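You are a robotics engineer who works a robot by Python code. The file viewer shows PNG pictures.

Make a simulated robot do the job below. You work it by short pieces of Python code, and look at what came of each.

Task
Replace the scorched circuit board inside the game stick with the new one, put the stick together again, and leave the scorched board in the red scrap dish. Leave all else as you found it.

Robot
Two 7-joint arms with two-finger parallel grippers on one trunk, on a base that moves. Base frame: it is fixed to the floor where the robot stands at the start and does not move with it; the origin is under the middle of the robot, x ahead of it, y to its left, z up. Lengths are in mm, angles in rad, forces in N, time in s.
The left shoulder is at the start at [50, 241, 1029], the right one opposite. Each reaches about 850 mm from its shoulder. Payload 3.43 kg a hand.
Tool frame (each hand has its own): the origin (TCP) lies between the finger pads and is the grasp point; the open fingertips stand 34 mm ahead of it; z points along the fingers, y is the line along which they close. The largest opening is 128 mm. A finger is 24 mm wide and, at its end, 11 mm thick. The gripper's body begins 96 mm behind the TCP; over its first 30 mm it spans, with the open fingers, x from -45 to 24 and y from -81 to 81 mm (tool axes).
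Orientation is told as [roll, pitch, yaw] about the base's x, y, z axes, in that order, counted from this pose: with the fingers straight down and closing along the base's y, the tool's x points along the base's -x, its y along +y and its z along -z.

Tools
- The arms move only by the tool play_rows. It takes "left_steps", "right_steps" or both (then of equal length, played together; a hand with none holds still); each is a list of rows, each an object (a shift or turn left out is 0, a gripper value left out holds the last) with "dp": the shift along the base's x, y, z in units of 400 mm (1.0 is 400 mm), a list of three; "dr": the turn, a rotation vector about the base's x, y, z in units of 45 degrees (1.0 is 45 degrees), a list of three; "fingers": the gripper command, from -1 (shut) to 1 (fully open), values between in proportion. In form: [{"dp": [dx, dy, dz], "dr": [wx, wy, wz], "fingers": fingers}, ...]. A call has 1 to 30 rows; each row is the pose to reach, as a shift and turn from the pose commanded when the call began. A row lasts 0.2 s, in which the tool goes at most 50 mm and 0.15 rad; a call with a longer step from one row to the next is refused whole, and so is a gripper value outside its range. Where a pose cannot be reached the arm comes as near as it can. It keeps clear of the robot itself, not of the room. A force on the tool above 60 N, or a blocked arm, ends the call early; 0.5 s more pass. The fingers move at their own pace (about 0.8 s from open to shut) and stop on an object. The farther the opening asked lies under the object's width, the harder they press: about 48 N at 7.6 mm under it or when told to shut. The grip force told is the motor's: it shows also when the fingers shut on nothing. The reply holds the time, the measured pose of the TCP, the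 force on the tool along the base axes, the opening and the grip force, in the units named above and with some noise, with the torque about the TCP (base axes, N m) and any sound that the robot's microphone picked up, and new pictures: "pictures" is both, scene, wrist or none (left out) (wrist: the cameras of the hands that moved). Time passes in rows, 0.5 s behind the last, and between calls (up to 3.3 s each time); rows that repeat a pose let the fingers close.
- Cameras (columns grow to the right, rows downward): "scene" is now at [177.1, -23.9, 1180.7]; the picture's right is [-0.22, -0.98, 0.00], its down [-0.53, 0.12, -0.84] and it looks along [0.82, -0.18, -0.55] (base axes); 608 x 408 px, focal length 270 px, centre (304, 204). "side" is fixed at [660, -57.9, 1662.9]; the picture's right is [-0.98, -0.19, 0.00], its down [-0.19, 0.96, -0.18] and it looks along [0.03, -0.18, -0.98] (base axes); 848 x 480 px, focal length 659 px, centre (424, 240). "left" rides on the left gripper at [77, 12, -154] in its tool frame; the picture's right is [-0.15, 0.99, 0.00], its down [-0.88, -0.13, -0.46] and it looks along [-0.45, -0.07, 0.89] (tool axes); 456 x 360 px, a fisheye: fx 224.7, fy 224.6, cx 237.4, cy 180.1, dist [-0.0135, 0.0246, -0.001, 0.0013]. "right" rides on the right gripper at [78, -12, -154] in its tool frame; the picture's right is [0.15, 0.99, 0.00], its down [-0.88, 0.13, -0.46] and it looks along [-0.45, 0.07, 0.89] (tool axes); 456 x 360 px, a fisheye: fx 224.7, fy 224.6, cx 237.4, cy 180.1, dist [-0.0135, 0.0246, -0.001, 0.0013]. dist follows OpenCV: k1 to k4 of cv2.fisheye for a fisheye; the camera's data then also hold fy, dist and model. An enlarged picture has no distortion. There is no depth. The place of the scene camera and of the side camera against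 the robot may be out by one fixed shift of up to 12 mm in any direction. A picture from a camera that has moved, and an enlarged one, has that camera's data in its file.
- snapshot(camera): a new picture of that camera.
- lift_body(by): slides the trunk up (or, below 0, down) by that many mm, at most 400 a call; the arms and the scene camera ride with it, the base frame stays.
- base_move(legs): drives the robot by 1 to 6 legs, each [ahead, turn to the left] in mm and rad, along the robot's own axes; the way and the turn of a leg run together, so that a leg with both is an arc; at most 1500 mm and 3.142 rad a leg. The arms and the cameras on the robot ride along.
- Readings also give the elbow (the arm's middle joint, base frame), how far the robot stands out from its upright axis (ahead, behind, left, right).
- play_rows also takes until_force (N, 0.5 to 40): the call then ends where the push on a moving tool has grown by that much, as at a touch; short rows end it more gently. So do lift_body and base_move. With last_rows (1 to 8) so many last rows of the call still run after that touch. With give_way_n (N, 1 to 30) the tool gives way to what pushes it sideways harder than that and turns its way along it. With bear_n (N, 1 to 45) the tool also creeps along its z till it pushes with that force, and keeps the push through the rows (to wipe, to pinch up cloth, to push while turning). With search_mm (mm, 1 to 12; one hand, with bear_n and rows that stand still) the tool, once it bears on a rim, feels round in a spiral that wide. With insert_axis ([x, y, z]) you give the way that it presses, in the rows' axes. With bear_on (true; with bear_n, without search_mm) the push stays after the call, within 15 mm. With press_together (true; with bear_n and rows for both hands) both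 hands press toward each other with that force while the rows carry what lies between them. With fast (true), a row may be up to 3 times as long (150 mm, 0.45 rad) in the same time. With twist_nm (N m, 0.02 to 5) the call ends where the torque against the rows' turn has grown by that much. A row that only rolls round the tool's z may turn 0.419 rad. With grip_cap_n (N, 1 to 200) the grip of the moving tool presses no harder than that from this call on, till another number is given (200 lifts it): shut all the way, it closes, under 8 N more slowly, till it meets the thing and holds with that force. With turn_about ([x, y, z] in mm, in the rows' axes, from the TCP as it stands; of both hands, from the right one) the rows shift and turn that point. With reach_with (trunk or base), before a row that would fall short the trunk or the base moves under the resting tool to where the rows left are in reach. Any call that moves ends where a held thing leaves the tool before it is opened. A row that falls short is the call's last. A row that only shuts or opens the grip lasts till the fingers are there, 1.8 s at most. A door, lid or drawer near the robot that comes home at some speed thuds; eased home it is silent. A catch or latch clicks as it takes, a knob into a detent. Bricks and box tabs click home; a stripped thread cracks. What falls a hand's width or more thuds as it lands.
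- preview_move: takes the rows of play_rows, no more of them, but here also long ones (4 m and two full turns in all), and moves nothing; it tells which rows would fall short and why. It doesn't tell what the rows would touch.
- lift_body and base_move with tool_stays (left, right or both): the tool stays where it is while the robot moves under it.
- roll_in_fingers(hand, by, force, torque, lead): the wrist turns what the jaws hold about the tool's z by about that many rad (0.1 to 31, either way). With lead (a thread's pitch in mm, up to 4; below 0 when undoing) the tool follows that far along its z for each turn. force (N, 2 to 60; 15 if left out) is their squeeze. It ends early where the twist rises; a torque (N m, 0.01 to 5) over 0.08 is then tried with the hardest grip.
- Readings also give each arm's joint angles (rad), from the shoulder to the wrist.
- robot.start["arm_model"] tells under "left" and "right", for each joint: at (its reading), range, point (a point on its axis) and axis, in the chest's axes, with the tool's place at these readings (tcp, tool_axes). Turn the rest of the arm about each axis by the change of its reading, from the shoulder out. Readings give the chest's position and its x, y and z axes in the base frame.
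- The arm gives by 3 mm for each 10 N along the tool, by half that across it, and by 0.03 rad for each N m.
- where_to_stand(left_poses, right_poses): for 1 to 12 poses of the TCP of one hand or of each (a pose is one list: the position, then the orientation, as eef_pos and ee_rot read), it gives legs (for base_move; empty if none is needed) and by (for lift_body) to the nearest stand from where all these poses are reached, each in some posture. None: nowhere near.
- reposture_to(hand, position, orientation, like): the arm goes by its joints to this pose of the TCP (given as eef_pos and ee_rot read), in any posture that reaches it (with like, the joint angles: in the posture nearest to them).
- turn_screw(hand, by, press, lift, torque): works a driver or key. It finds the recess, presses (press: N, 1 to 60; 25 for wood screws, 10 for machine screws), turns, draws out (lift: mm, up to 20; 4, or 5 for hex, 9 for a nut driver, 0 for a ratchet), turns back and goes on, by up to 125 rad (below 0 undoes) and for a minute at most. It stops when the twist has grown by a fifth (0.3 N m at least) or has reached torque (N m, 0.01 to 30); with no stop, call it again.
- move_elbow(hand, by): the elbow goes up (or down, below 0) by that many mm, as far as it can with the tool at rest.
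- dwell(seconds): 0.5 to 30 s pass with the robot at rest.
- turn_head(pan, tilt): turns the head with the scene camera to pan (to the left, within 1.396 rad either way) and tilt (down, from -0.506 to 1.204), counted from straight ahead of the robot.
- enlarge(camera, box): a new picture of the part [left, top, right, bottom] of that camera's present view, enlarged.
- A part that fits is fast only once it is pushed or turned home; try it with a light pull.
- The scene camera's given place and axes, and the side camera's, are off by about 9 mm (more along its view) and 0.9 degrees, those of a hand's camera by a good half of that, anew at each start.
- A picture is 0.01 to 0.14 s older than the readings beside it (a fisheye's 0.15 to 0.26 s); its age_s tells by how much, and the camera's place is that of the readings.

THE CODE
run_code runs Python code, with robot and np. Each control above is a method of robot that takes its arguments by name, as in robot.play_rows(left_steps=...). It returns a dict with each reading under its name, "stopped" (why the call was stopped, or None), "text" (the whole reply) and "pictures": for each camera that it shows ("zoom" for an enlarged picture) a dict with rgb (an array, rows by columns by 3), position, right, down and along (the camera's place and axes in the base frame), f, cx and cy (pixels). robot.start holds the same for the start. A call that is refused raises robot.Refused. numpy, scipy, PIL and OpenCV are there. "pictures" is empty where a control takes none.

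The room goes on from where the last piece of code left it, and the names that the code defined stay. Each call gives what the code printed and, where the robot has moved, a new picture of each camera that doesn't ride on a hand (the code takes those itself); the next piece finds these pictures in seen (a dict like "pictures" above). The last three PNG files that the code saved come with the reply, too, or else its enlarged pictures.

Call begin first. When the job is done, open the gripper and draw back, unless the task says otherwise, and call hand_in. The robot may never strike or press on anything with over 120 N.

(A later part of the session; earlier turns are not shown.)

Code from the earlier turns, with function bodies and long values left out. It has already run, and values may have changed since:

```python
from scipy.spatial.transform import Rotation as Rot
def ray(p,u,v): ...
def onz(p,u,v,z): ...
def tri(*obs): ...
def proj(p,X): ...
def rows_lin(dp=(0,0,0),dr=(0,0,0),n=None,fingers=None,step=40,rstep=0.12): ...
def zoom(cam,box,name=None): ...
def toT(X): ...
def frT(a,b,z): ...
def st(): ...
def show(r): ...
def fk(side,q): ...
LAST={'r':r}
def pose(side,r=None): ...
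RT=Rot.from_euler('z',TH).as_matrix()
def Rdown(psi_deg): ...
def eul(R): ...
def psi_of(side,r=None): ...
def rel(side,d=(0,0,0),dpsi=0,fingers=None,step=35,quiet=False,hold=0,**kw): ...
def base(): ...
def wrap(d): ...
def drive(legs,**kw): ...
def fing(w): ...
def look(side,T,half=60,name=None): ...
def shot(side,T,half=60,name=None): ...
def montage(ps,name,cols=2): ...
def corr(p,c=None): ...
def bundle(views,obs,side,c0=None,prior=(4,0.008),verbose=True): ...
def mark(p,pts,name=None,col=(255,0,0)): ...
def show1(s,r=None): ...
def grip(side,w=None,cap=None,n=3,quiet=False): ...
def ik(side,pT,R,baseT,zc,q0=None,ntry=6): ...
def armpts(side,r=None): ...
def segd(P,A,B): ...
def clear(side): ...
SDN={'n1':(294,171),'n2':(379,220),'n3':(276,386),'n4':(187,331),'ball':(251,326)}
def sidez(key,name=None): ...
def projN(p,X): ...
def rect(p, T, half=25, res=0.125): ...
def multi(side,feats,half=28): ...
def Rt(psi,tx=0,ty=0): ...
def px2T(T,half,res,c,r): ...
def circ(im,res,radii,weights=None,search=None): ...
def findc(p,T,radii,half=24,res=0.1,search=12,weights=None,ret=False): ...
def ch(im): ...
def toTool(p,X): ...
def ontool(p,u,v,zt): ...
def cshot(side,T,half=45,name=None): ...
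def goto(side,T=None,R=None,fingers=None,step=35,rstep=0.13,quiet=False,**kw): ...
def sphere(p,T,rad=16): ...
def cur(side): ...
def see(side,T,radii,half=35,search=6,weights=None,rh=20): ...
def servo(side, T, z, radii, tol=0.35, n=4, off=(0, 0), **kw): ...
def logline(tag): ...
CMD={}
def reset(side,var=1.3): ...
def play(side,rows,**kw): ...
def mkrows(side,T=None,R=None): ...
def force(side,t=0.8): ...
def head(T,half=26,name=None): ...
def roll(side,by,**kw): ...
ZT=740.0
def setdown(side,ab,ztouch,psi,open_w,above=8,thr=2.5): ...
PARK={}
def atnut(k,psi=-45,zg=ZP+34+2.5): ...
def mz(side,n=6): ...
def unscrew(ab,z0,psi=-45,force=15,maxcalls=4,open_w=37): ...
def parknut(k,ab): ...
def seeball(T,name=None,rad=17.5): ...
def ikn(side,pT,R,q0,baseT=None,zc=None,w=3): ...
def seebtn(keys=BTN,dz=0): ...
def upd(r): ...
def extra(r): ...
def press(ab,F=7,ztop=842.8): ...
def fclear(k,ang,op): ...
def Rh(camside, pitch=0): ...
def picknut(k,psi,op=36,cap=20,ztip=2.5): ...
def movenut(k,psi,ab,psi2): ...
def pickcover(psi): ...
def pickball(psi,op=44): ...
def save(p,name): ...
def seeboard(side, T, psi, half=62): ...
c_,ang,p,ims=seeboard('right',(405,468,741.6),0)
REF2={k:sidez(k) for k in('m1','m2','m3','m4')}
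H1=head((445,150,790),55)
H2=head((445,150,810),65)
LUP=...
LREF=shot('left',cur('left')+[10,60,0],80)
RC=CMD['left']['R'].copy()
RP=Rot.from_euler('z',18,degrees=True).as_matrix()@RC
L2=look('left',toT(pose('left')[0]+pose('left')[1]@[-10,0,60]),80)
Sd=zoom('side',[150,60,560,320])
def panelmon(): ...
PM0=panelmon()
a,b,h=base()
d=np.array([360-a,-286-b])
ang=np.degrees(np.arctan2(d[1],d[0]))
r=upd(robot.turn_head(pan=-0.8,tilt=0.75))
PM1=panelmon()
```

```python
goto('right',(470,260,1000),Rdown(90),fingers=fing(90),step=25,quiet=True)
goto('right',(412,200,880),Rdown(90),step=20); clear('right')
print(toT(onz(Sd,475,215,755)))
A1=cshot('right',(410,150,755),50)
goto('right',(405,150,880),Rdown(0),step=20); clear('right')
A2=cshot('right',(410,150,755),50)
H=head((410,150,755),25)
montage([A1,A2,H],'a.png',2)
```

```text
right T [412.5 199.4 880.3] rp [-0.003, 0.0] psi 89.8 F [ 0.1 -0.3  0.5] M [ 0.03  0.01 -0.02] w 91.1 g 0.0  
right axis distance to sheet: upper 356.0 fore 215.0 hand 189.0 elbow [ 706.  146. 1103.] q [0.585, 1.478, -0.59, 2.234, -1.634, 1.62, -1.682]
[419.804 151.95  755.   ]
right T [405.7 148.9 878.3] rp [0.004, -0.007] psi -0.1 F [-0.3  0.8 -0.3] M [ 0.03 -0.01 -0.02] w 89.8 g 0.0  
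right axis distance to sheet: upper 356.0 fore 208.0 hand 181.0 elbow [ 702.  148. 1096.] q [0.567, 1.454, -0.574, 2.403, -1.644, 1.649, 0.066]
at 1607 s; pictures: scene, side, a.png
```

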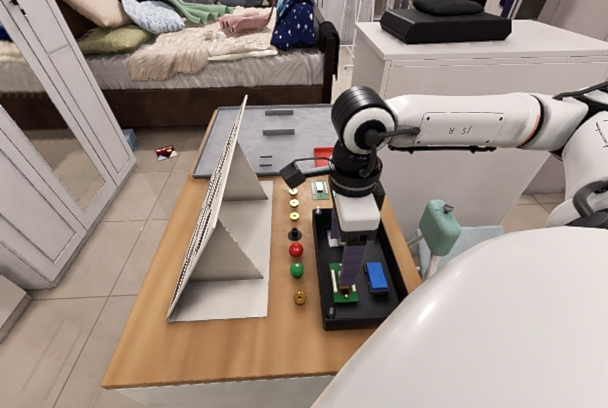

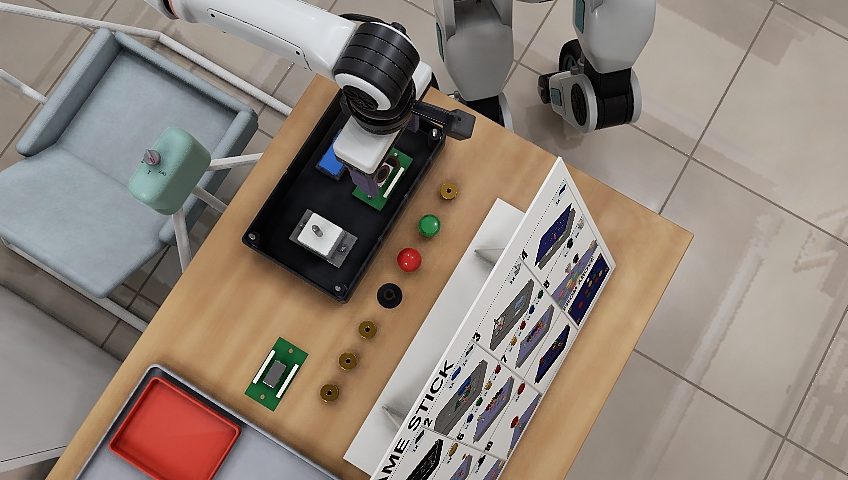

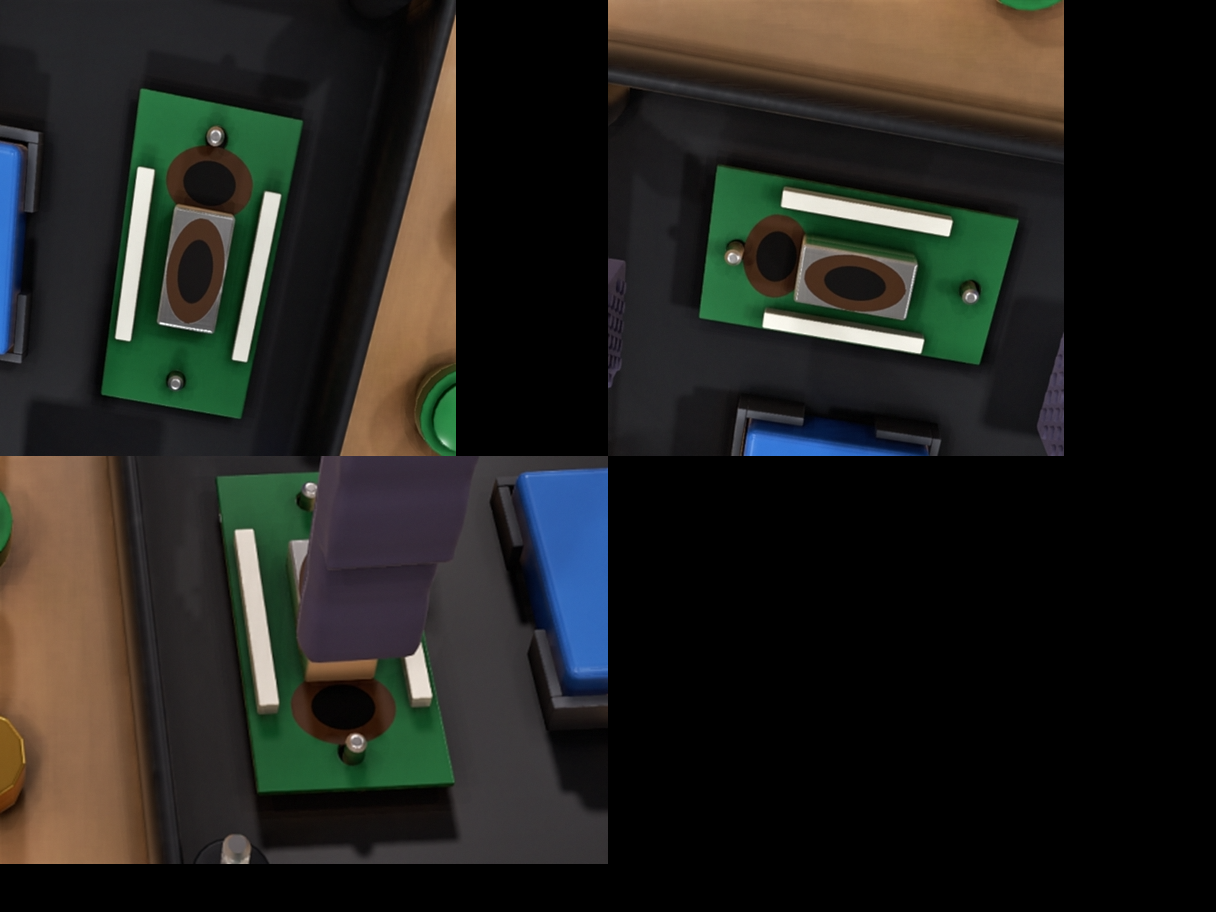

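```python
G={}
for n,(x,y) in dict(p1=((216,136),(125,258)),p2=((175,382),(361,294)),c1=((141,89),(92,318)),c2=((302,121),(109,166)),c3=((241,417),(410,219)),c4=((102,394),(372,364)),can=((195,270),(248,283))).items():
    X,e=tri((A1,*x),(A2,*y)); G[n]=toT(X); print(n,G[n].round(1),e)
print('middle',np.mean([G[k] for k in('c1','c2','c3','c4')],0),(G['p1']+G['p2'])/2, np.degrees(np.arctan2(-(G['p2']-G['p1'])[0],(G['p2']-G['p1'])[1])))
SDN['brd']=(383,177); REF2['brd']=sidez('brd','a.png')
```

```text
p1 [419.4 118.9 755.4] [0.3, 0.3]
p2 [420.7 192.4 751.7] [0.7, 0.7]
c1 [443.  110.2 748.6] [0.3, 0.3]
c2 [394.7 111.  748.2] [0.5, 0.5]
c3 [396.3 202.3 747.6] [0.4, 0.4]
c4 [444.8 201.7 747.9] [0.3, 0.3]
can [419.8 156.1 759.7] [0.0, 0.0]
middle [419.708 156.286 748.096] [420.069 155.685 753.571] -1.0222260901446043
at 1607 s; pictures: a.png
```

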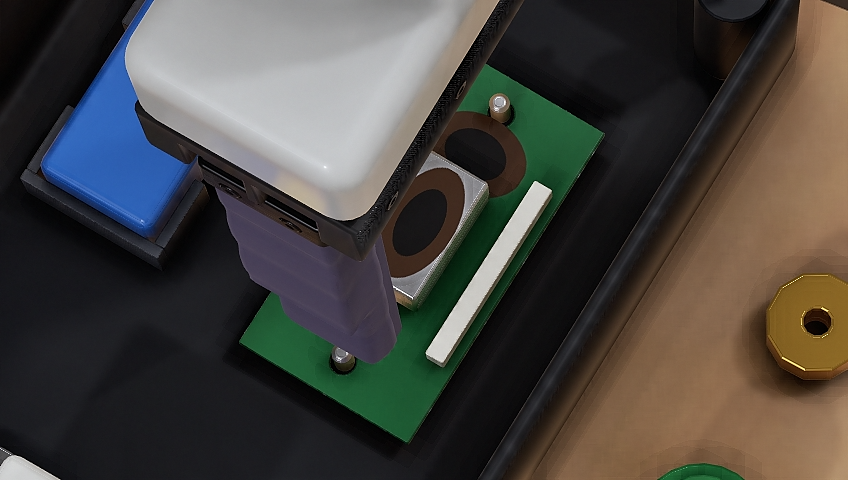

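```python
SEAT=np.array([419.8,155.9]); SPSI=-0.9
goto('right',(*SEAT,840),Rdown(SPSI),fingers=fing(40),step=10,quiet=True)
goto('right',(*SEAT,806),Rdown(SPSI),step=6)
A3=cshot('right',(*SEAT,755),55)
r=rel('right',(0,0,-26),step=1,until_force=2.0)
A4=cshot('right',(*SEAT,755),55)
montage([A3,A4],'a.png')
```

```text
right T [420.  156.5 805.1] rp [0.003, -0.005] psi -0.7 F [0.7 0.5 0.2] M [-0.01  0.01 -0.01] w 40.6 g 0.2  
right T [418.4 154.2 788.2] rp [0.003, -0.007] psi -0.7 F [ 0.4 -0.4 -0.3] M [-0.01 -0.01 -0.01] w 40.7 g 0.5 STOP:stopped in row 21 (right hand): the force on the tool changed by as much as was asked; the commanded pose now
at 1616 s; pictures: scene, side, a.png
```

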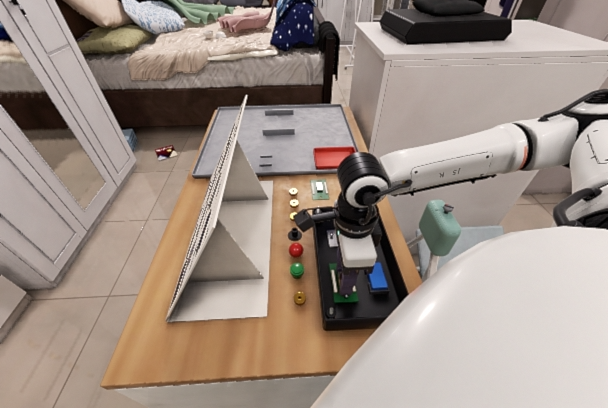

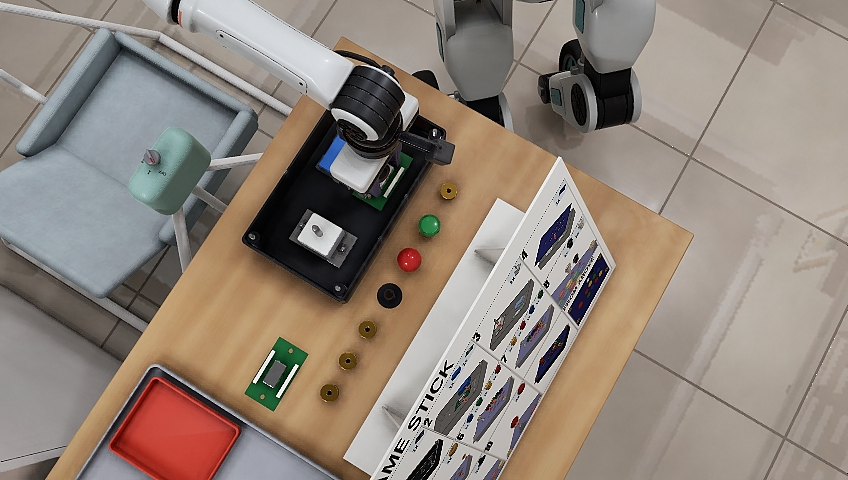

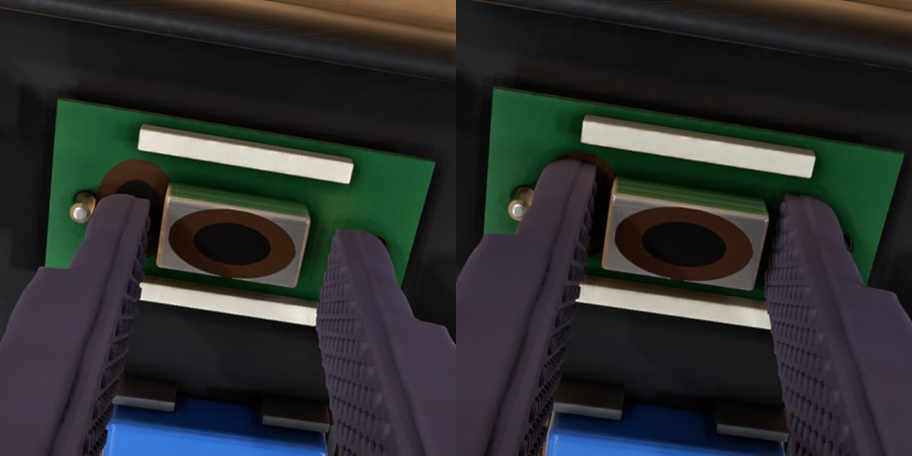

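```python
for z in (750,752,754): 
    x,y=toT(onz(A4,37,88,z)),toT(onz(A4,446,153,z)); print(z,x.round(1),y.round(1),np.linalg.norm(x-y).round(2))
x,y=toT(onz(p,87,126,741.6)),toT(onz(p,403,177,741.6)); print('new board length',np.linalg.norm(x-y))
rel('right',(0,0,0.8),quiet=True)
grip('right',None,7); grip('right',None,25); print(force('right'))
OG=dict(tcp=cur('right'),cmd=CMD['right']['p'].copy(),pic=cshot('right',(*SEAT,755),62))
for i in range(3):
    r=rel('right',(0,0,1.5),step=0.5); print(force('right'))
A5=cshot('right',(*SEAT,755),62)
montage([OG['pic'],A5],'a.png')
```

```text
750 [393.6 109.1 750. ] [395.3 200.3 750. ] 91.24
752 [393.  109.4 752. ] [394.7 199.7 752. ] 90.28
754 [392.5 109.8 754. ] [394.1 199.1 754. ] 89.32
new board length 88.53226315334814
right T [420.  154.9 789.4] rp [0.001, 0.004] psi -0.7 F [ 0.  -0.1  0. ] M [-0.05  0.    0.  ] w 33.4 g 8.3  
right T [419.7 155.1 789.4] rp [0.001, 0.002] psi -0.7 F [0.1 0.3 0.3] M [-0.    0.03 -0.01] w 33.1 g 22.4  
(array([ 0.5, -0.5,  0. ]), array([ 0.016, -0.016,  0.   ]))
right T [420.2 154.6 790.3] rp [0.001, 0.002] psi -0.7 F [ 0.6 -0.9  0.3] M [0.02 0.01 0.01] w 33.1 g 21.9  
(array([-0.8,  0.6,  0.3]), array([0.006, 0.013, 0.02 ]))
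right T [420.  154.7 790.8] rp [0.0, 0.005] psi -0.5 F [-1.2  0.3 -0.2] M [-0.    0.01  0.01] w 33.1 g 22.0  
(array([-0.8,  0.1,  0.1]), array([0.044, 0.026, 0.01 ]))
right T [420.3 155.  793. ] rp [-0.002, 0.001] psi -0.6 F [-0.2  0.2 -0.6] M [-0.   -0.02  0.01] w 33.1 g 21.5  
(array([1.2, 0.3, 0.2]), array([-0.003,  0.009,  0.03 ]))
at 1626 s; pictures: scene, side, a.png
```

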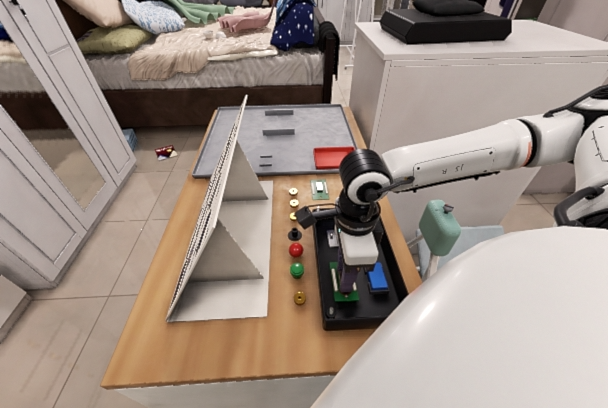

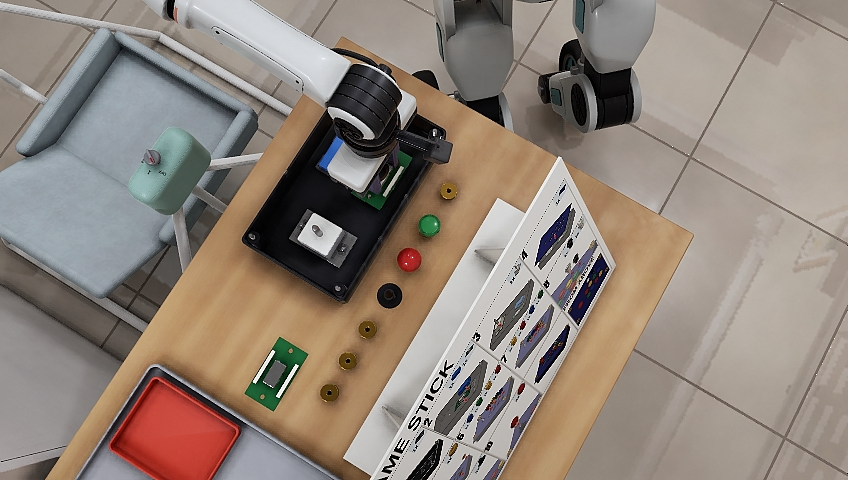

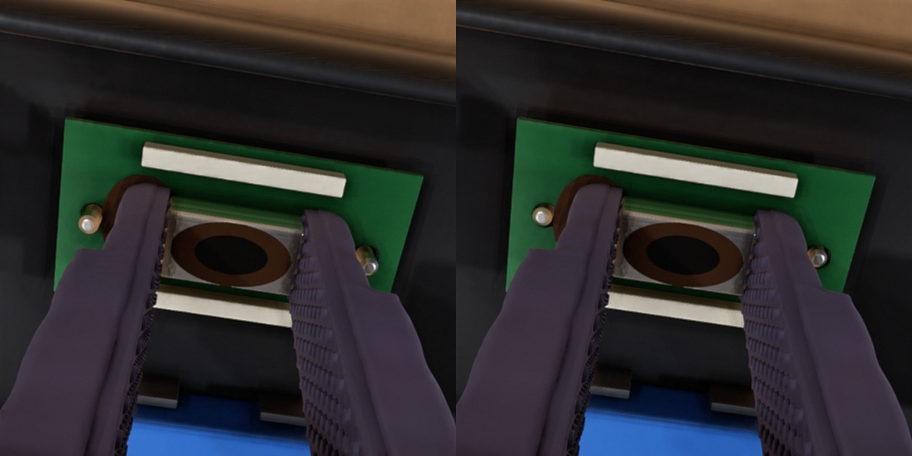

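```python
r=rel('right',(0,0,14),step=1,until_force=4)
A6=cshot('right',(*SEAT,760),62)
r=rel('right',(0,0,85),step=6,until_force=6)
goto('right',(430,250,905),Rdown(0),step=15,quiet=True)
goto('right',(495,462,900),Rdown(0),step=20); clear('right')
setdown('right',(495,462),ZT+1.6+34+2.5,0,46); clear('right')
PARK['old']=np.array([*cur('right')[:2],741.6])
goto('right',(495,462,860),Rdown(0),step=15,quiet=True)
goto('right',(412,467,860),Rdown(0),step=15,fingers=fing(110))
c_,ang,p,ims=seeboard('right',PARK['new'],0)
montage([A6,p,*ims],'a.png',2)
```

```text
right T [421.3 153.5 807.9] rp [0.0, 0.003] psi -0.6 F [ 0.6  0.2 -0.3] M [ 0.01  0.   -0.04] w 33.1 g 22.0  
right T [420.8 154.9 892.8] rp [0.0, 0.003] psi -0.6 F [ 0.8 -0.1  0.1] M [-0.01 -0.01 -0.02] w 33.1 g 21.5  
right T [494.3 461.9 899.7] rp [-0.003, -0.006] psi -0.1 F [-0.3  0.1 -0.5] M [-0.   -0.02 -0.01] w 33.1 g 21.8  
right axis distance to sheet: upper 343.0 fore 298.0 hand 271.0 elbow [ 611.  196. 1066.] q [1.038, 1.107, -0.607, 1.019, -2.035, 1.84, -1.091]
right T [494.4 461.5 775.1] rp [-0.001, 0.002] psi -0.1 F [-0.4 -0.8  0.7] M [0.05 0.02 0.02] w 33.1 g 21.6 STOP:stopped in row 13 (right hand): the force on the tool changed by as much as was asked; the commanded pose now  
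right axis distance to sheet: upper 342.0 fore 274.0 hand 273.0 elbow [ 615.  186. 1034.] q [0.834, 1.08, -0.632, 0.969, -1.983, 1.595, -1.101]
right T [412.2 466.7 860.4] rp [-0.004, 0.0] psi -0.1 F [ 0.5 -0.5 -0.4] M [0.02 0.02 0.02] w 109.7 g 0.0  
board middle [402.9 467.8 741.6] psi -0.4 pitch 71.9 in tool [  9.2   1.5 118.8]
at 1650 s; pictures: scene, side, a.png
```

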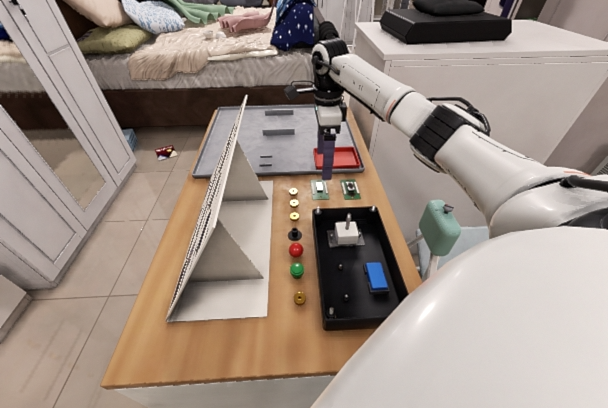

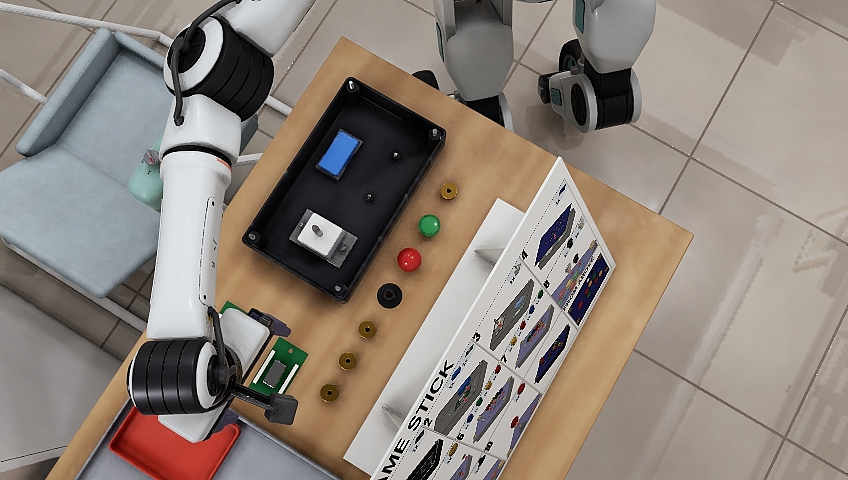

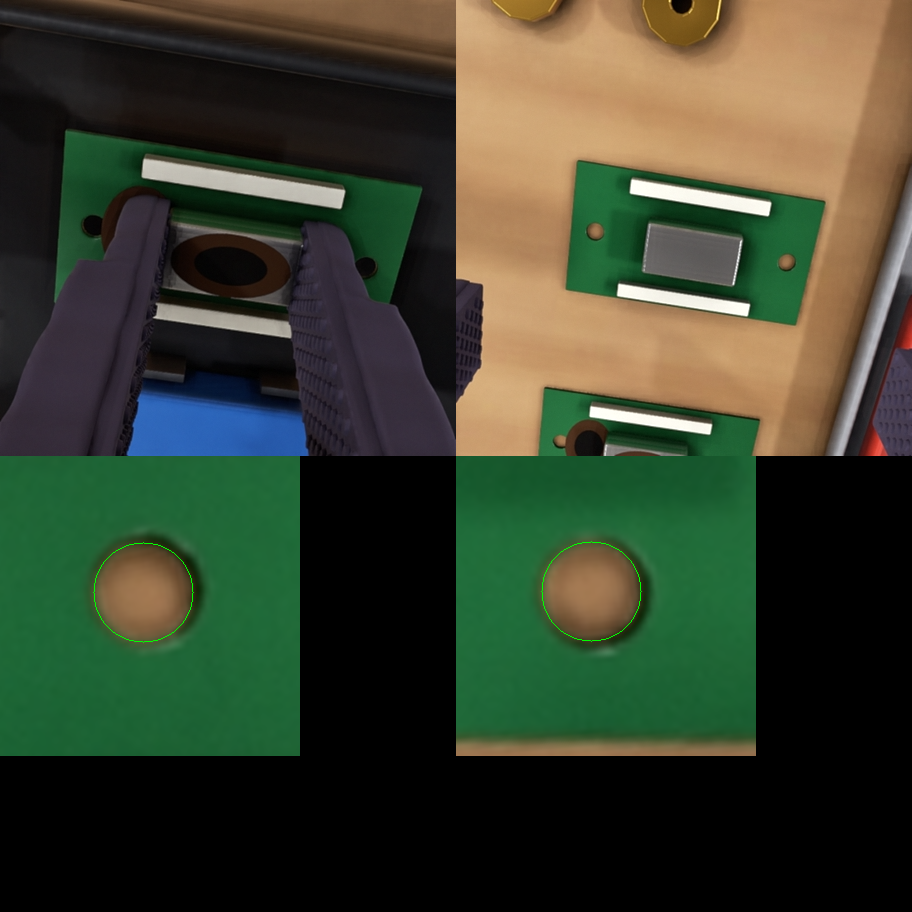

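```python
goto('right',(403.3,467.4,812),Rdown(-0.3),fingers=fing(44),step=10,quiet=True)
goto('right',(403.3,467.4,784),Rdown(-0.3),step=5)
r=rel('right',(0,0,-13),step=1,until_force=2.0); ztouch=cur('right')[2]
rel('right',(0,0,1.5),quiet=True)
grip('right',None,7); grip('right',None,25); zb=cur('right')[2]
rel('right',(0,0,20),step=3,quiet=True)
def inhand(side='right',zt=35.0):
    tp,R=pose(side); p=cshot(side,toT(tp+R@[0,0,zt]),62); T0=toT(p['tcp']+p['R']@[0,0,zt]); out=[];ims=[]
    for sg in(1,-1):
        T=toT(p['tcp']+p['R']@[0,36*sg,zt]); X,s,im=findc(p,T,(3.1,),half=9,res=0.06,search=4); out.append(toTool(p,frT(*X))); ims.append(im)
    print('holes in tool',out[0].round(2),out[1].round(2)); return p,out,ims
pN,hN,ims=inhand(zt=34+zb-ztouch)
montage([pN,*ims],'a.png',3)
```

```text
right T [402.9 469.1 784. ] rp [0.002, 0.002] psi -0.5 F [-1.1  0.5  0.1] M [ 0.    0.02 -0.02] w 44.0 g 0.1  
right T [404.2 468.  776.8] rp [0.0, 0.0] psi -0.5 F [0.4 0.9 0.3] M [-0.05 -0.02  0.  ] w 44.0 g 0.0 STOP:stopped in row 10 (right hand): the force on the tool changed by as much as was asked; the commanded pose now  
right T [404.  466.9 776.9] rp [-0.001, -0.001] psi -0.6 F [0.4 0.4 0.3] M [-0.02  0.02  0.01] w 33.6 g 6.1  
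right T [403.8 467.  776.9] rp [-0.001, -0.001] psi -0.6 F [0.1 0.  0.9] M [ 0.02 -0.   -0.04] w 32.9 g 21.6  
holes in tool [ 1.9  37.27 34.1 ] [  1.66 -34.91  34.1 ]
at 1662 s; pictures: scene, side, a.png
```

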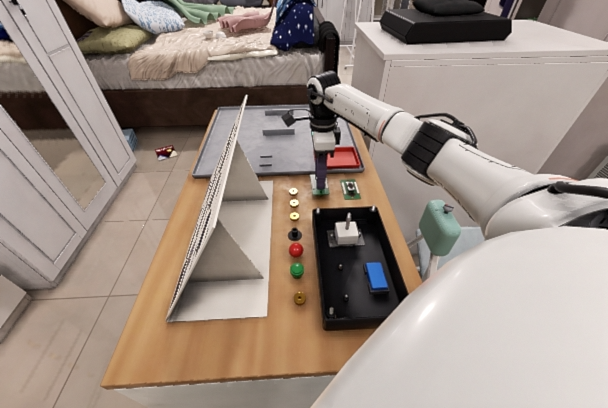

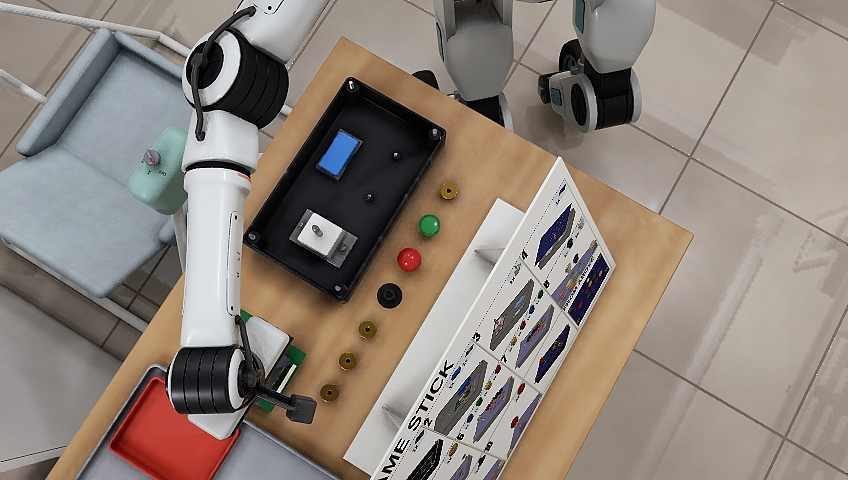

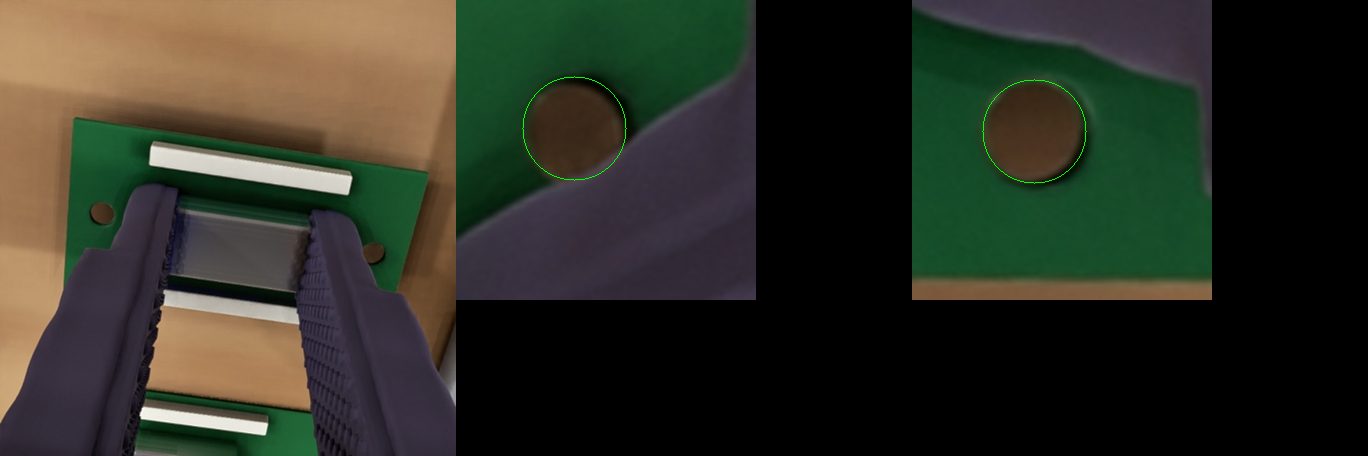

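```python
TG=np.array([421.6,154.3])
goto('right',(403.5,467,900),Rdown(-0.5),step=15,quiet=True)
goto('right',(*TG,895),Rdown(-0.8),step=20); clear('right')
goto('right',(*TG,815),Rdown(-0.8),step=10,quiet=True)
goto('right',(*TG,801),Rdown(-0.8),step=4)
def holeviews(zt=34.1):
    tp,R=pose('right'); return [cshot('right',toT(tp+R@[1.8,1.2+36*sg,zt]),15) for sg in(-1,1)]
v1=holeviews()
r=rel('right',(0,0,-4),step=0.7,until_force=2.0)
v2=holeviews()
montage(v1+v2,'a.png',2)
```

```text
right T [422.5 154.8 895.1] rp [-0.001, -0.001] psi -0.6 F [-0.4  0.3 -0.6] M [-0.02 -0.03  0.  ] w 32.9 g 21.0  
right axis distance to sheet: upper 356.0 fore 232.0 hand 199.0 elbow [ 721.  133. 1129.] q [0.677, 1.585, -0.656, 2.403, -1.548, 1.578, 0.005]
right T [419.9 153.9 801.2] rp [-0.001, -0.001] psi -0.6 F [ 0.1 -0.1 -0.4] M [-0.02 -0.05 -0.01] w 32.9 g 21.4  
right T [421.4 153.8 798.5] rp [-0.001, -0.001] psi -0.6 F [ 0.3 -0.9 -0.6] M [-0.03  0.03  0.  ] w 32.9 g 21.5 STOP:stopped in row 6 (right hand): the force on the tool changed by as much as was asked; the commanded pose now l
at 1675 s; pictures: scene, side, a.png
```

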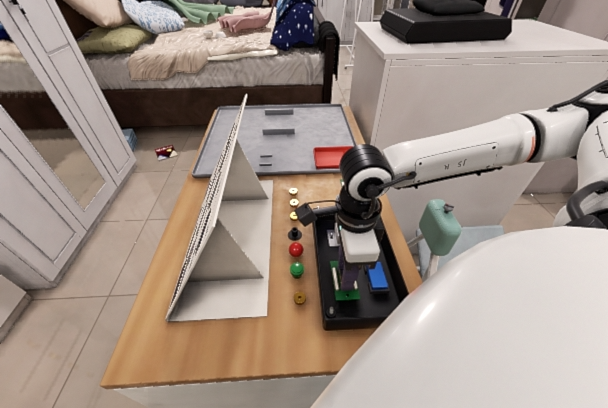

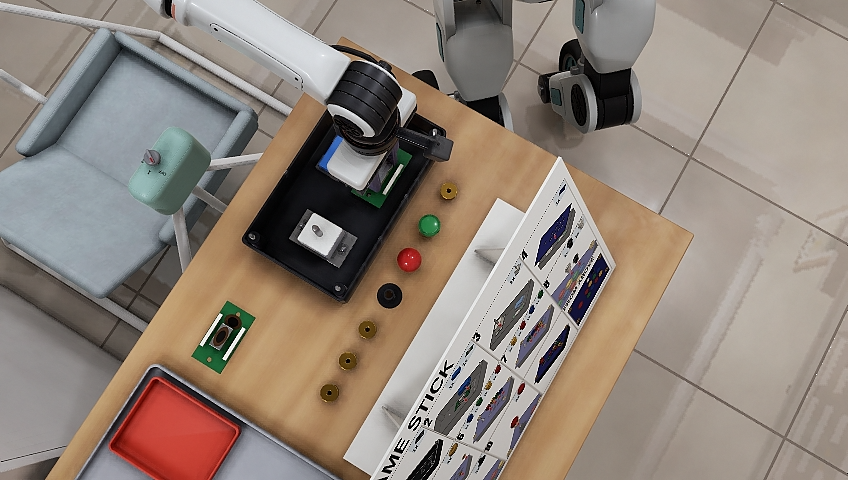

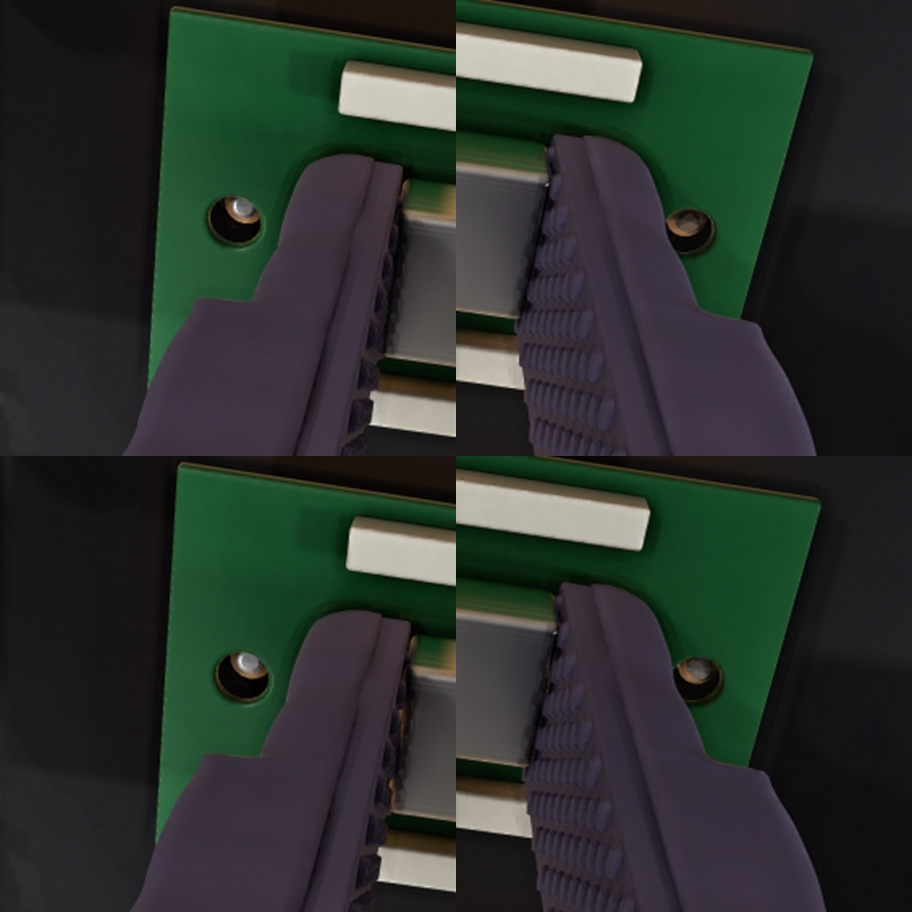

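```python
rel('right',(-0.9,0,0),quiet=True)
r=rel('right',(0,0,-13),step=0.7,until_force=4.0); print(force('right'))
v2=holeviews()
montage(v2,'a.png',2)
```

```text
right T [419.5 155.4 790.2] rp [-0.001, -0.001] psi -0.6 F [ 0.8 -1.1  0.2] M [-0.01  0.03  0.01] w 32.9 g 21.3 STOP:stopped in row 17 (right hand): the force on the tool changed by as much as was asked; the commanded pose now  
(array([-0.2,  0.2,  0.4]), array([ 0.058, -0.043,  0.02 ]))
at 1681 s; pictures: scene, side, a.png
```

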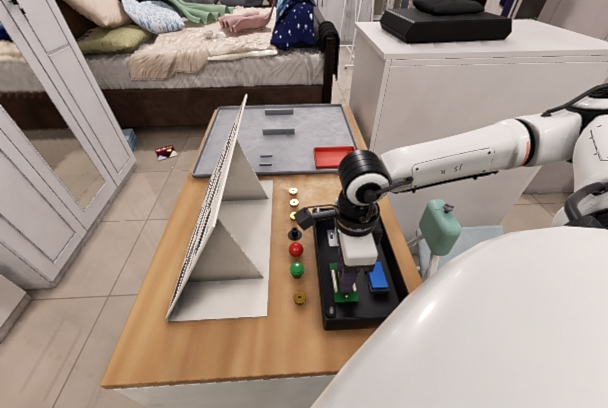

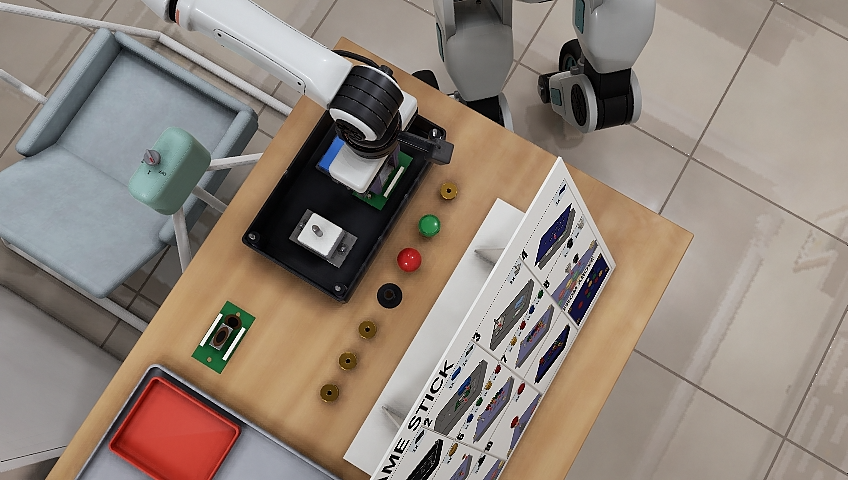

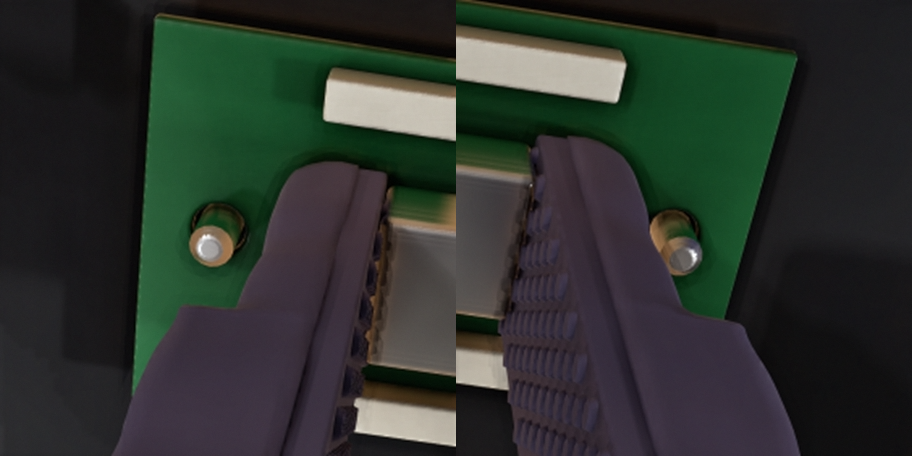

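```python
for i in range(6):
    r=rel('right',(0,0,-0.8),hold=1)
    if r['right_ft_force'][2]>5.5: break
grip('right',40)
rel('right',(0,0,22),step=2)
goto('right',(412,200,880),Rdown(90),fingers=fing(90),step=12,quiet=True)
B1=cshot('right',(410,150,755),50)
goto('right',(405,150,880),Rdown(0),step=20)
B2=cshot('right',(410,150,755),50)
Bs=sidez('brd')
montage([B1,B2],'a.png'); montage([REF2['brd'],Bs],'b.png',1)
```

```text
right T [419.4 155.3 790.2] rp [-0.001, -0.001] psi -0.6 F [ 0.2  0.3 -0.6] M [ 0.01 -0.02  0.03] w 32.9 g 21.2  
right T [419.5 155.4 790.2] rp [-0.001, 0.0] psi -0.6 F [-0.3 -1.   5.5] M [0. 0. 0.] w 32.9 g 21.4  
right T [419.5 155.4 790.2] rp [-0.001, 0.0] psi -0.6 F [-0.2 -0.8  7.9] M [-0.05 -0.04  0.01] w 32.9 g 21.6  
right T [419.  155.5 790.1] rp [-0.001, -0.003] psi -0.6 F [-0.3  0.1 -0.8] M [ 0.01 -0.01  0.02] w 40.2 g 0.1  
right T [420.2 154.8 811. ] rp [0.002, -0.002] psi -1.0 F [-0.2 -0.7  0. ] M [0.03 0.   0.01] w 40.2 g 0.1  
right T [404.  149.3 879.6] rp [-0.001, -0.002] psi -0.4 F [-0.6  1.1 -0.8] M [-0.03  0.01  0.  ] w 90.1 g 0.1
at 1694 s; pictures: scene, side, a.png, b.png
```

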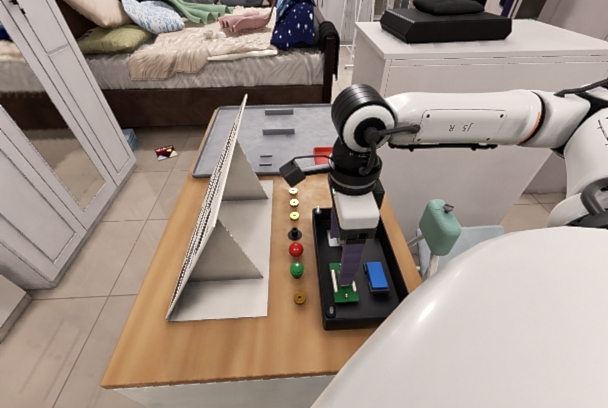

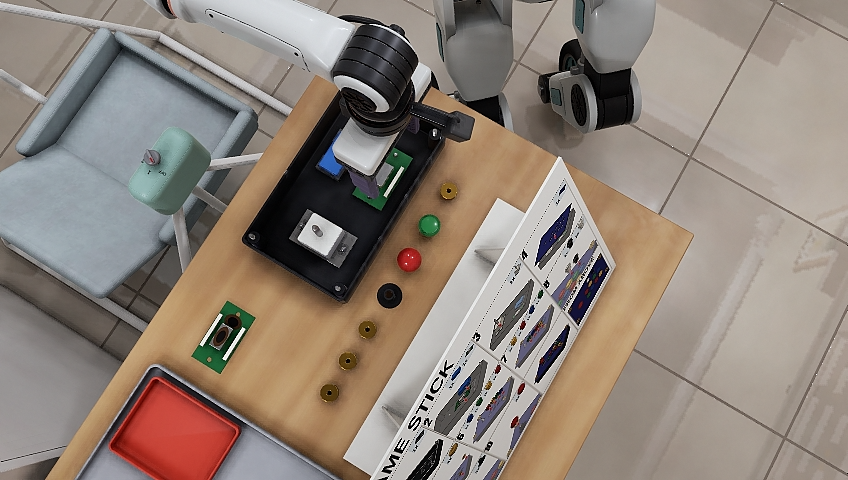

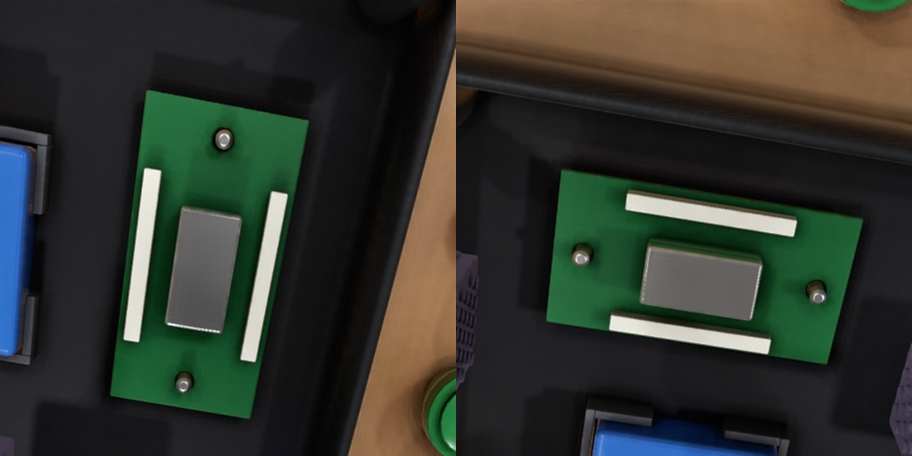

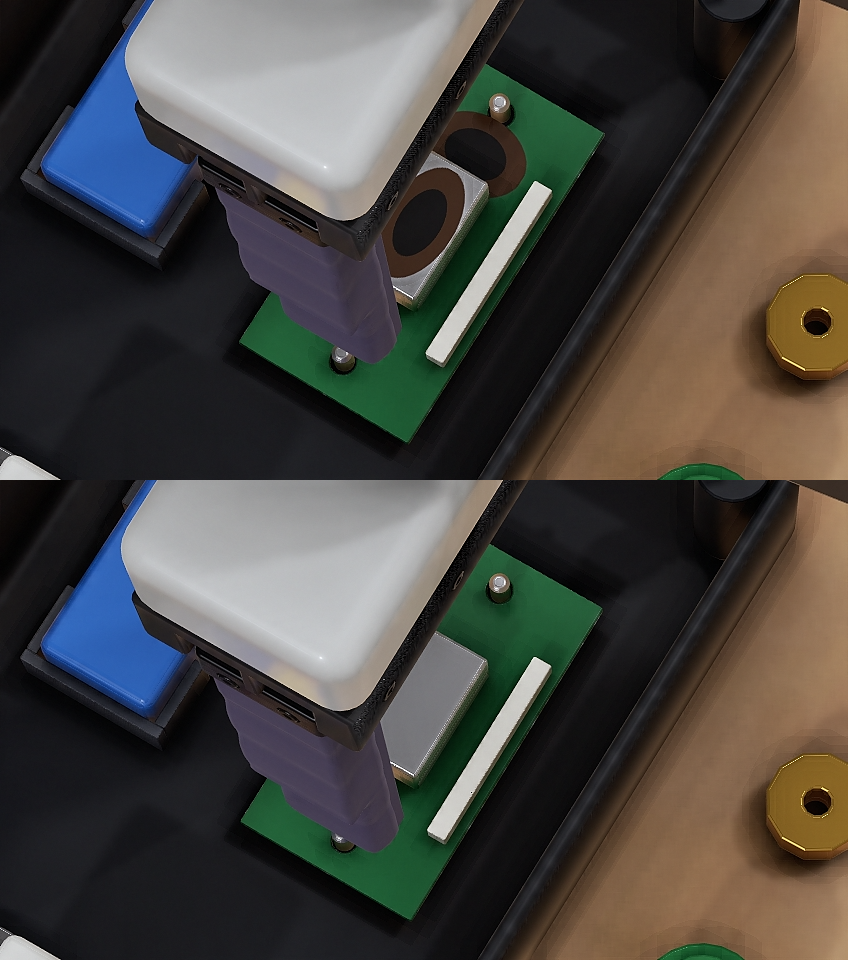

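```python
G2={}
for n,(x,y) in dict(p1=((224,140),(125,256)),p2=((183,384),(361,294)),c1=((147,90),(91,321)),c2=((308,120),(106,169)),c3=((250,418),(407,218)),c4=((110,395),(371,363))).items():
    X,e=tri((B1,*x),(B2,*y)); G2[n]=toT(X); print(n,G2[n].round(1),e)
for g in (G,G2): print('peg above board',(g['p1'][2]+g['p2'][2])/2-np.mean([g[k][2] for k in('c1','c2','c3','c4')]))
goto('right',(430,260,910),Rdown(90),step=20,quiet=True)
C1=cshot('right',(445,200,770),100)
goto('right',(600,180,1060),Rdown(110),step=25)
H=head((445,200,770),62); PM2=panelmon()
montage([C1,H,PM0,PM2],'a.png',2)
```

```text
p1 [417.4 118.9 763.3] [0.8, 0.8]
p2 [418.6 189.6 762.2] [0.6, 0.6]
c1 [440.7 110.3 759.7] [0.6, 0.6]
c2 [394.5 110.3 757.3] [0.6, 0.6]
c3 [394.9 198.5 758.1] [0.4, 0.4]
c4 [441.6 198.1 758.7] [0.3, 0.3]
peg above board 5.475048611239458
peg above board 4.283000456631612
right T [ 602.6  181.2 1060.1] rp [0.002, -0.007] psi 110.1 F [-0.1 -1.2 -0.1] M [ 0.03 -0.01  0.03] w 90.1 g 0.1
at 1700 s; pictures: scene, side, a.png
```

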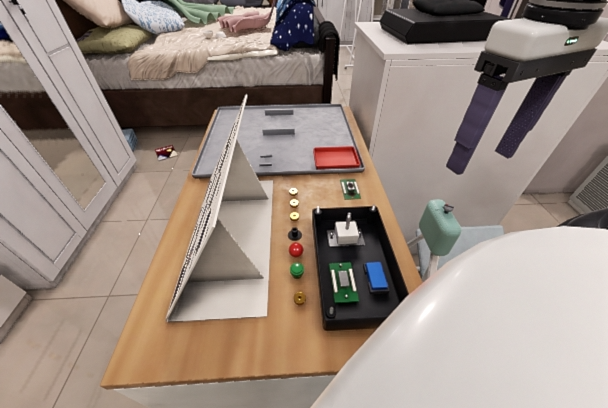

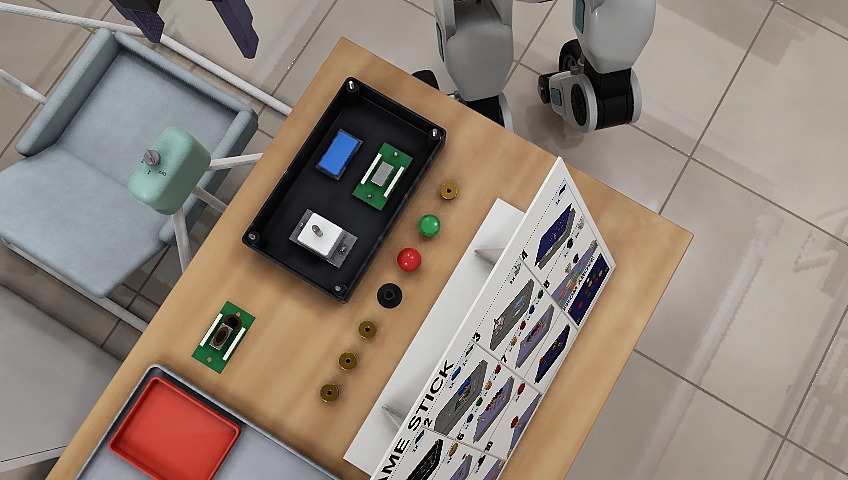

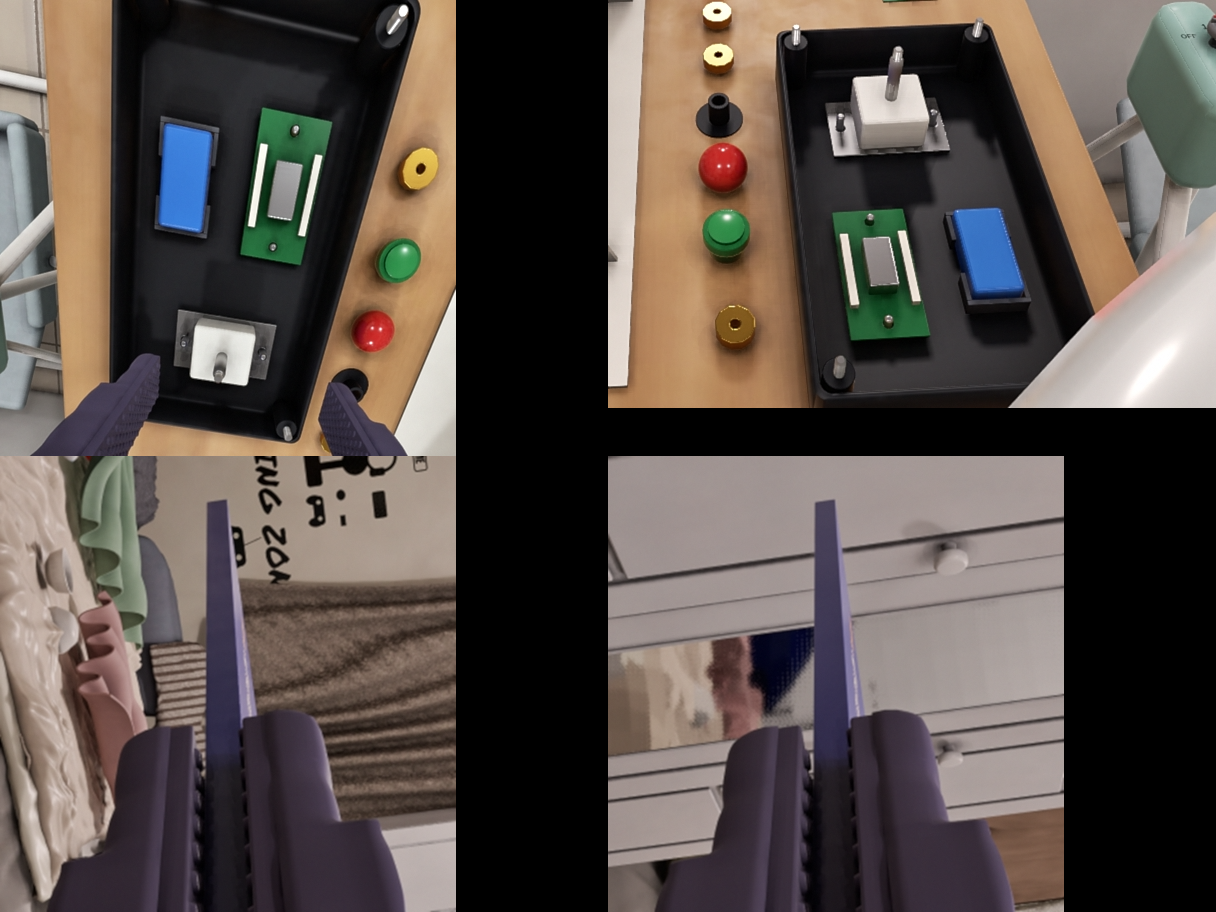

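```python
H=head((410,150,755),25,'a.png')
old=OG['pic']
ZB_=752.5
def pegview(p,T): return rect(p,T,12,0.06)
montage([pegview(A2,(419.5,119,ZB_)),pegview(A2,(420.5,192,ZB_)),pegview(A1,(420.5,192,ZB_)),pegview(B2,(419.5,119,ZB_)),pegview(B2,(420.5,192,ZB_)),pegview(B1,(420.5,192,ZB_))],'b.png',3)
```

```text
at 1700 s; pictures: a.png, b.png
```

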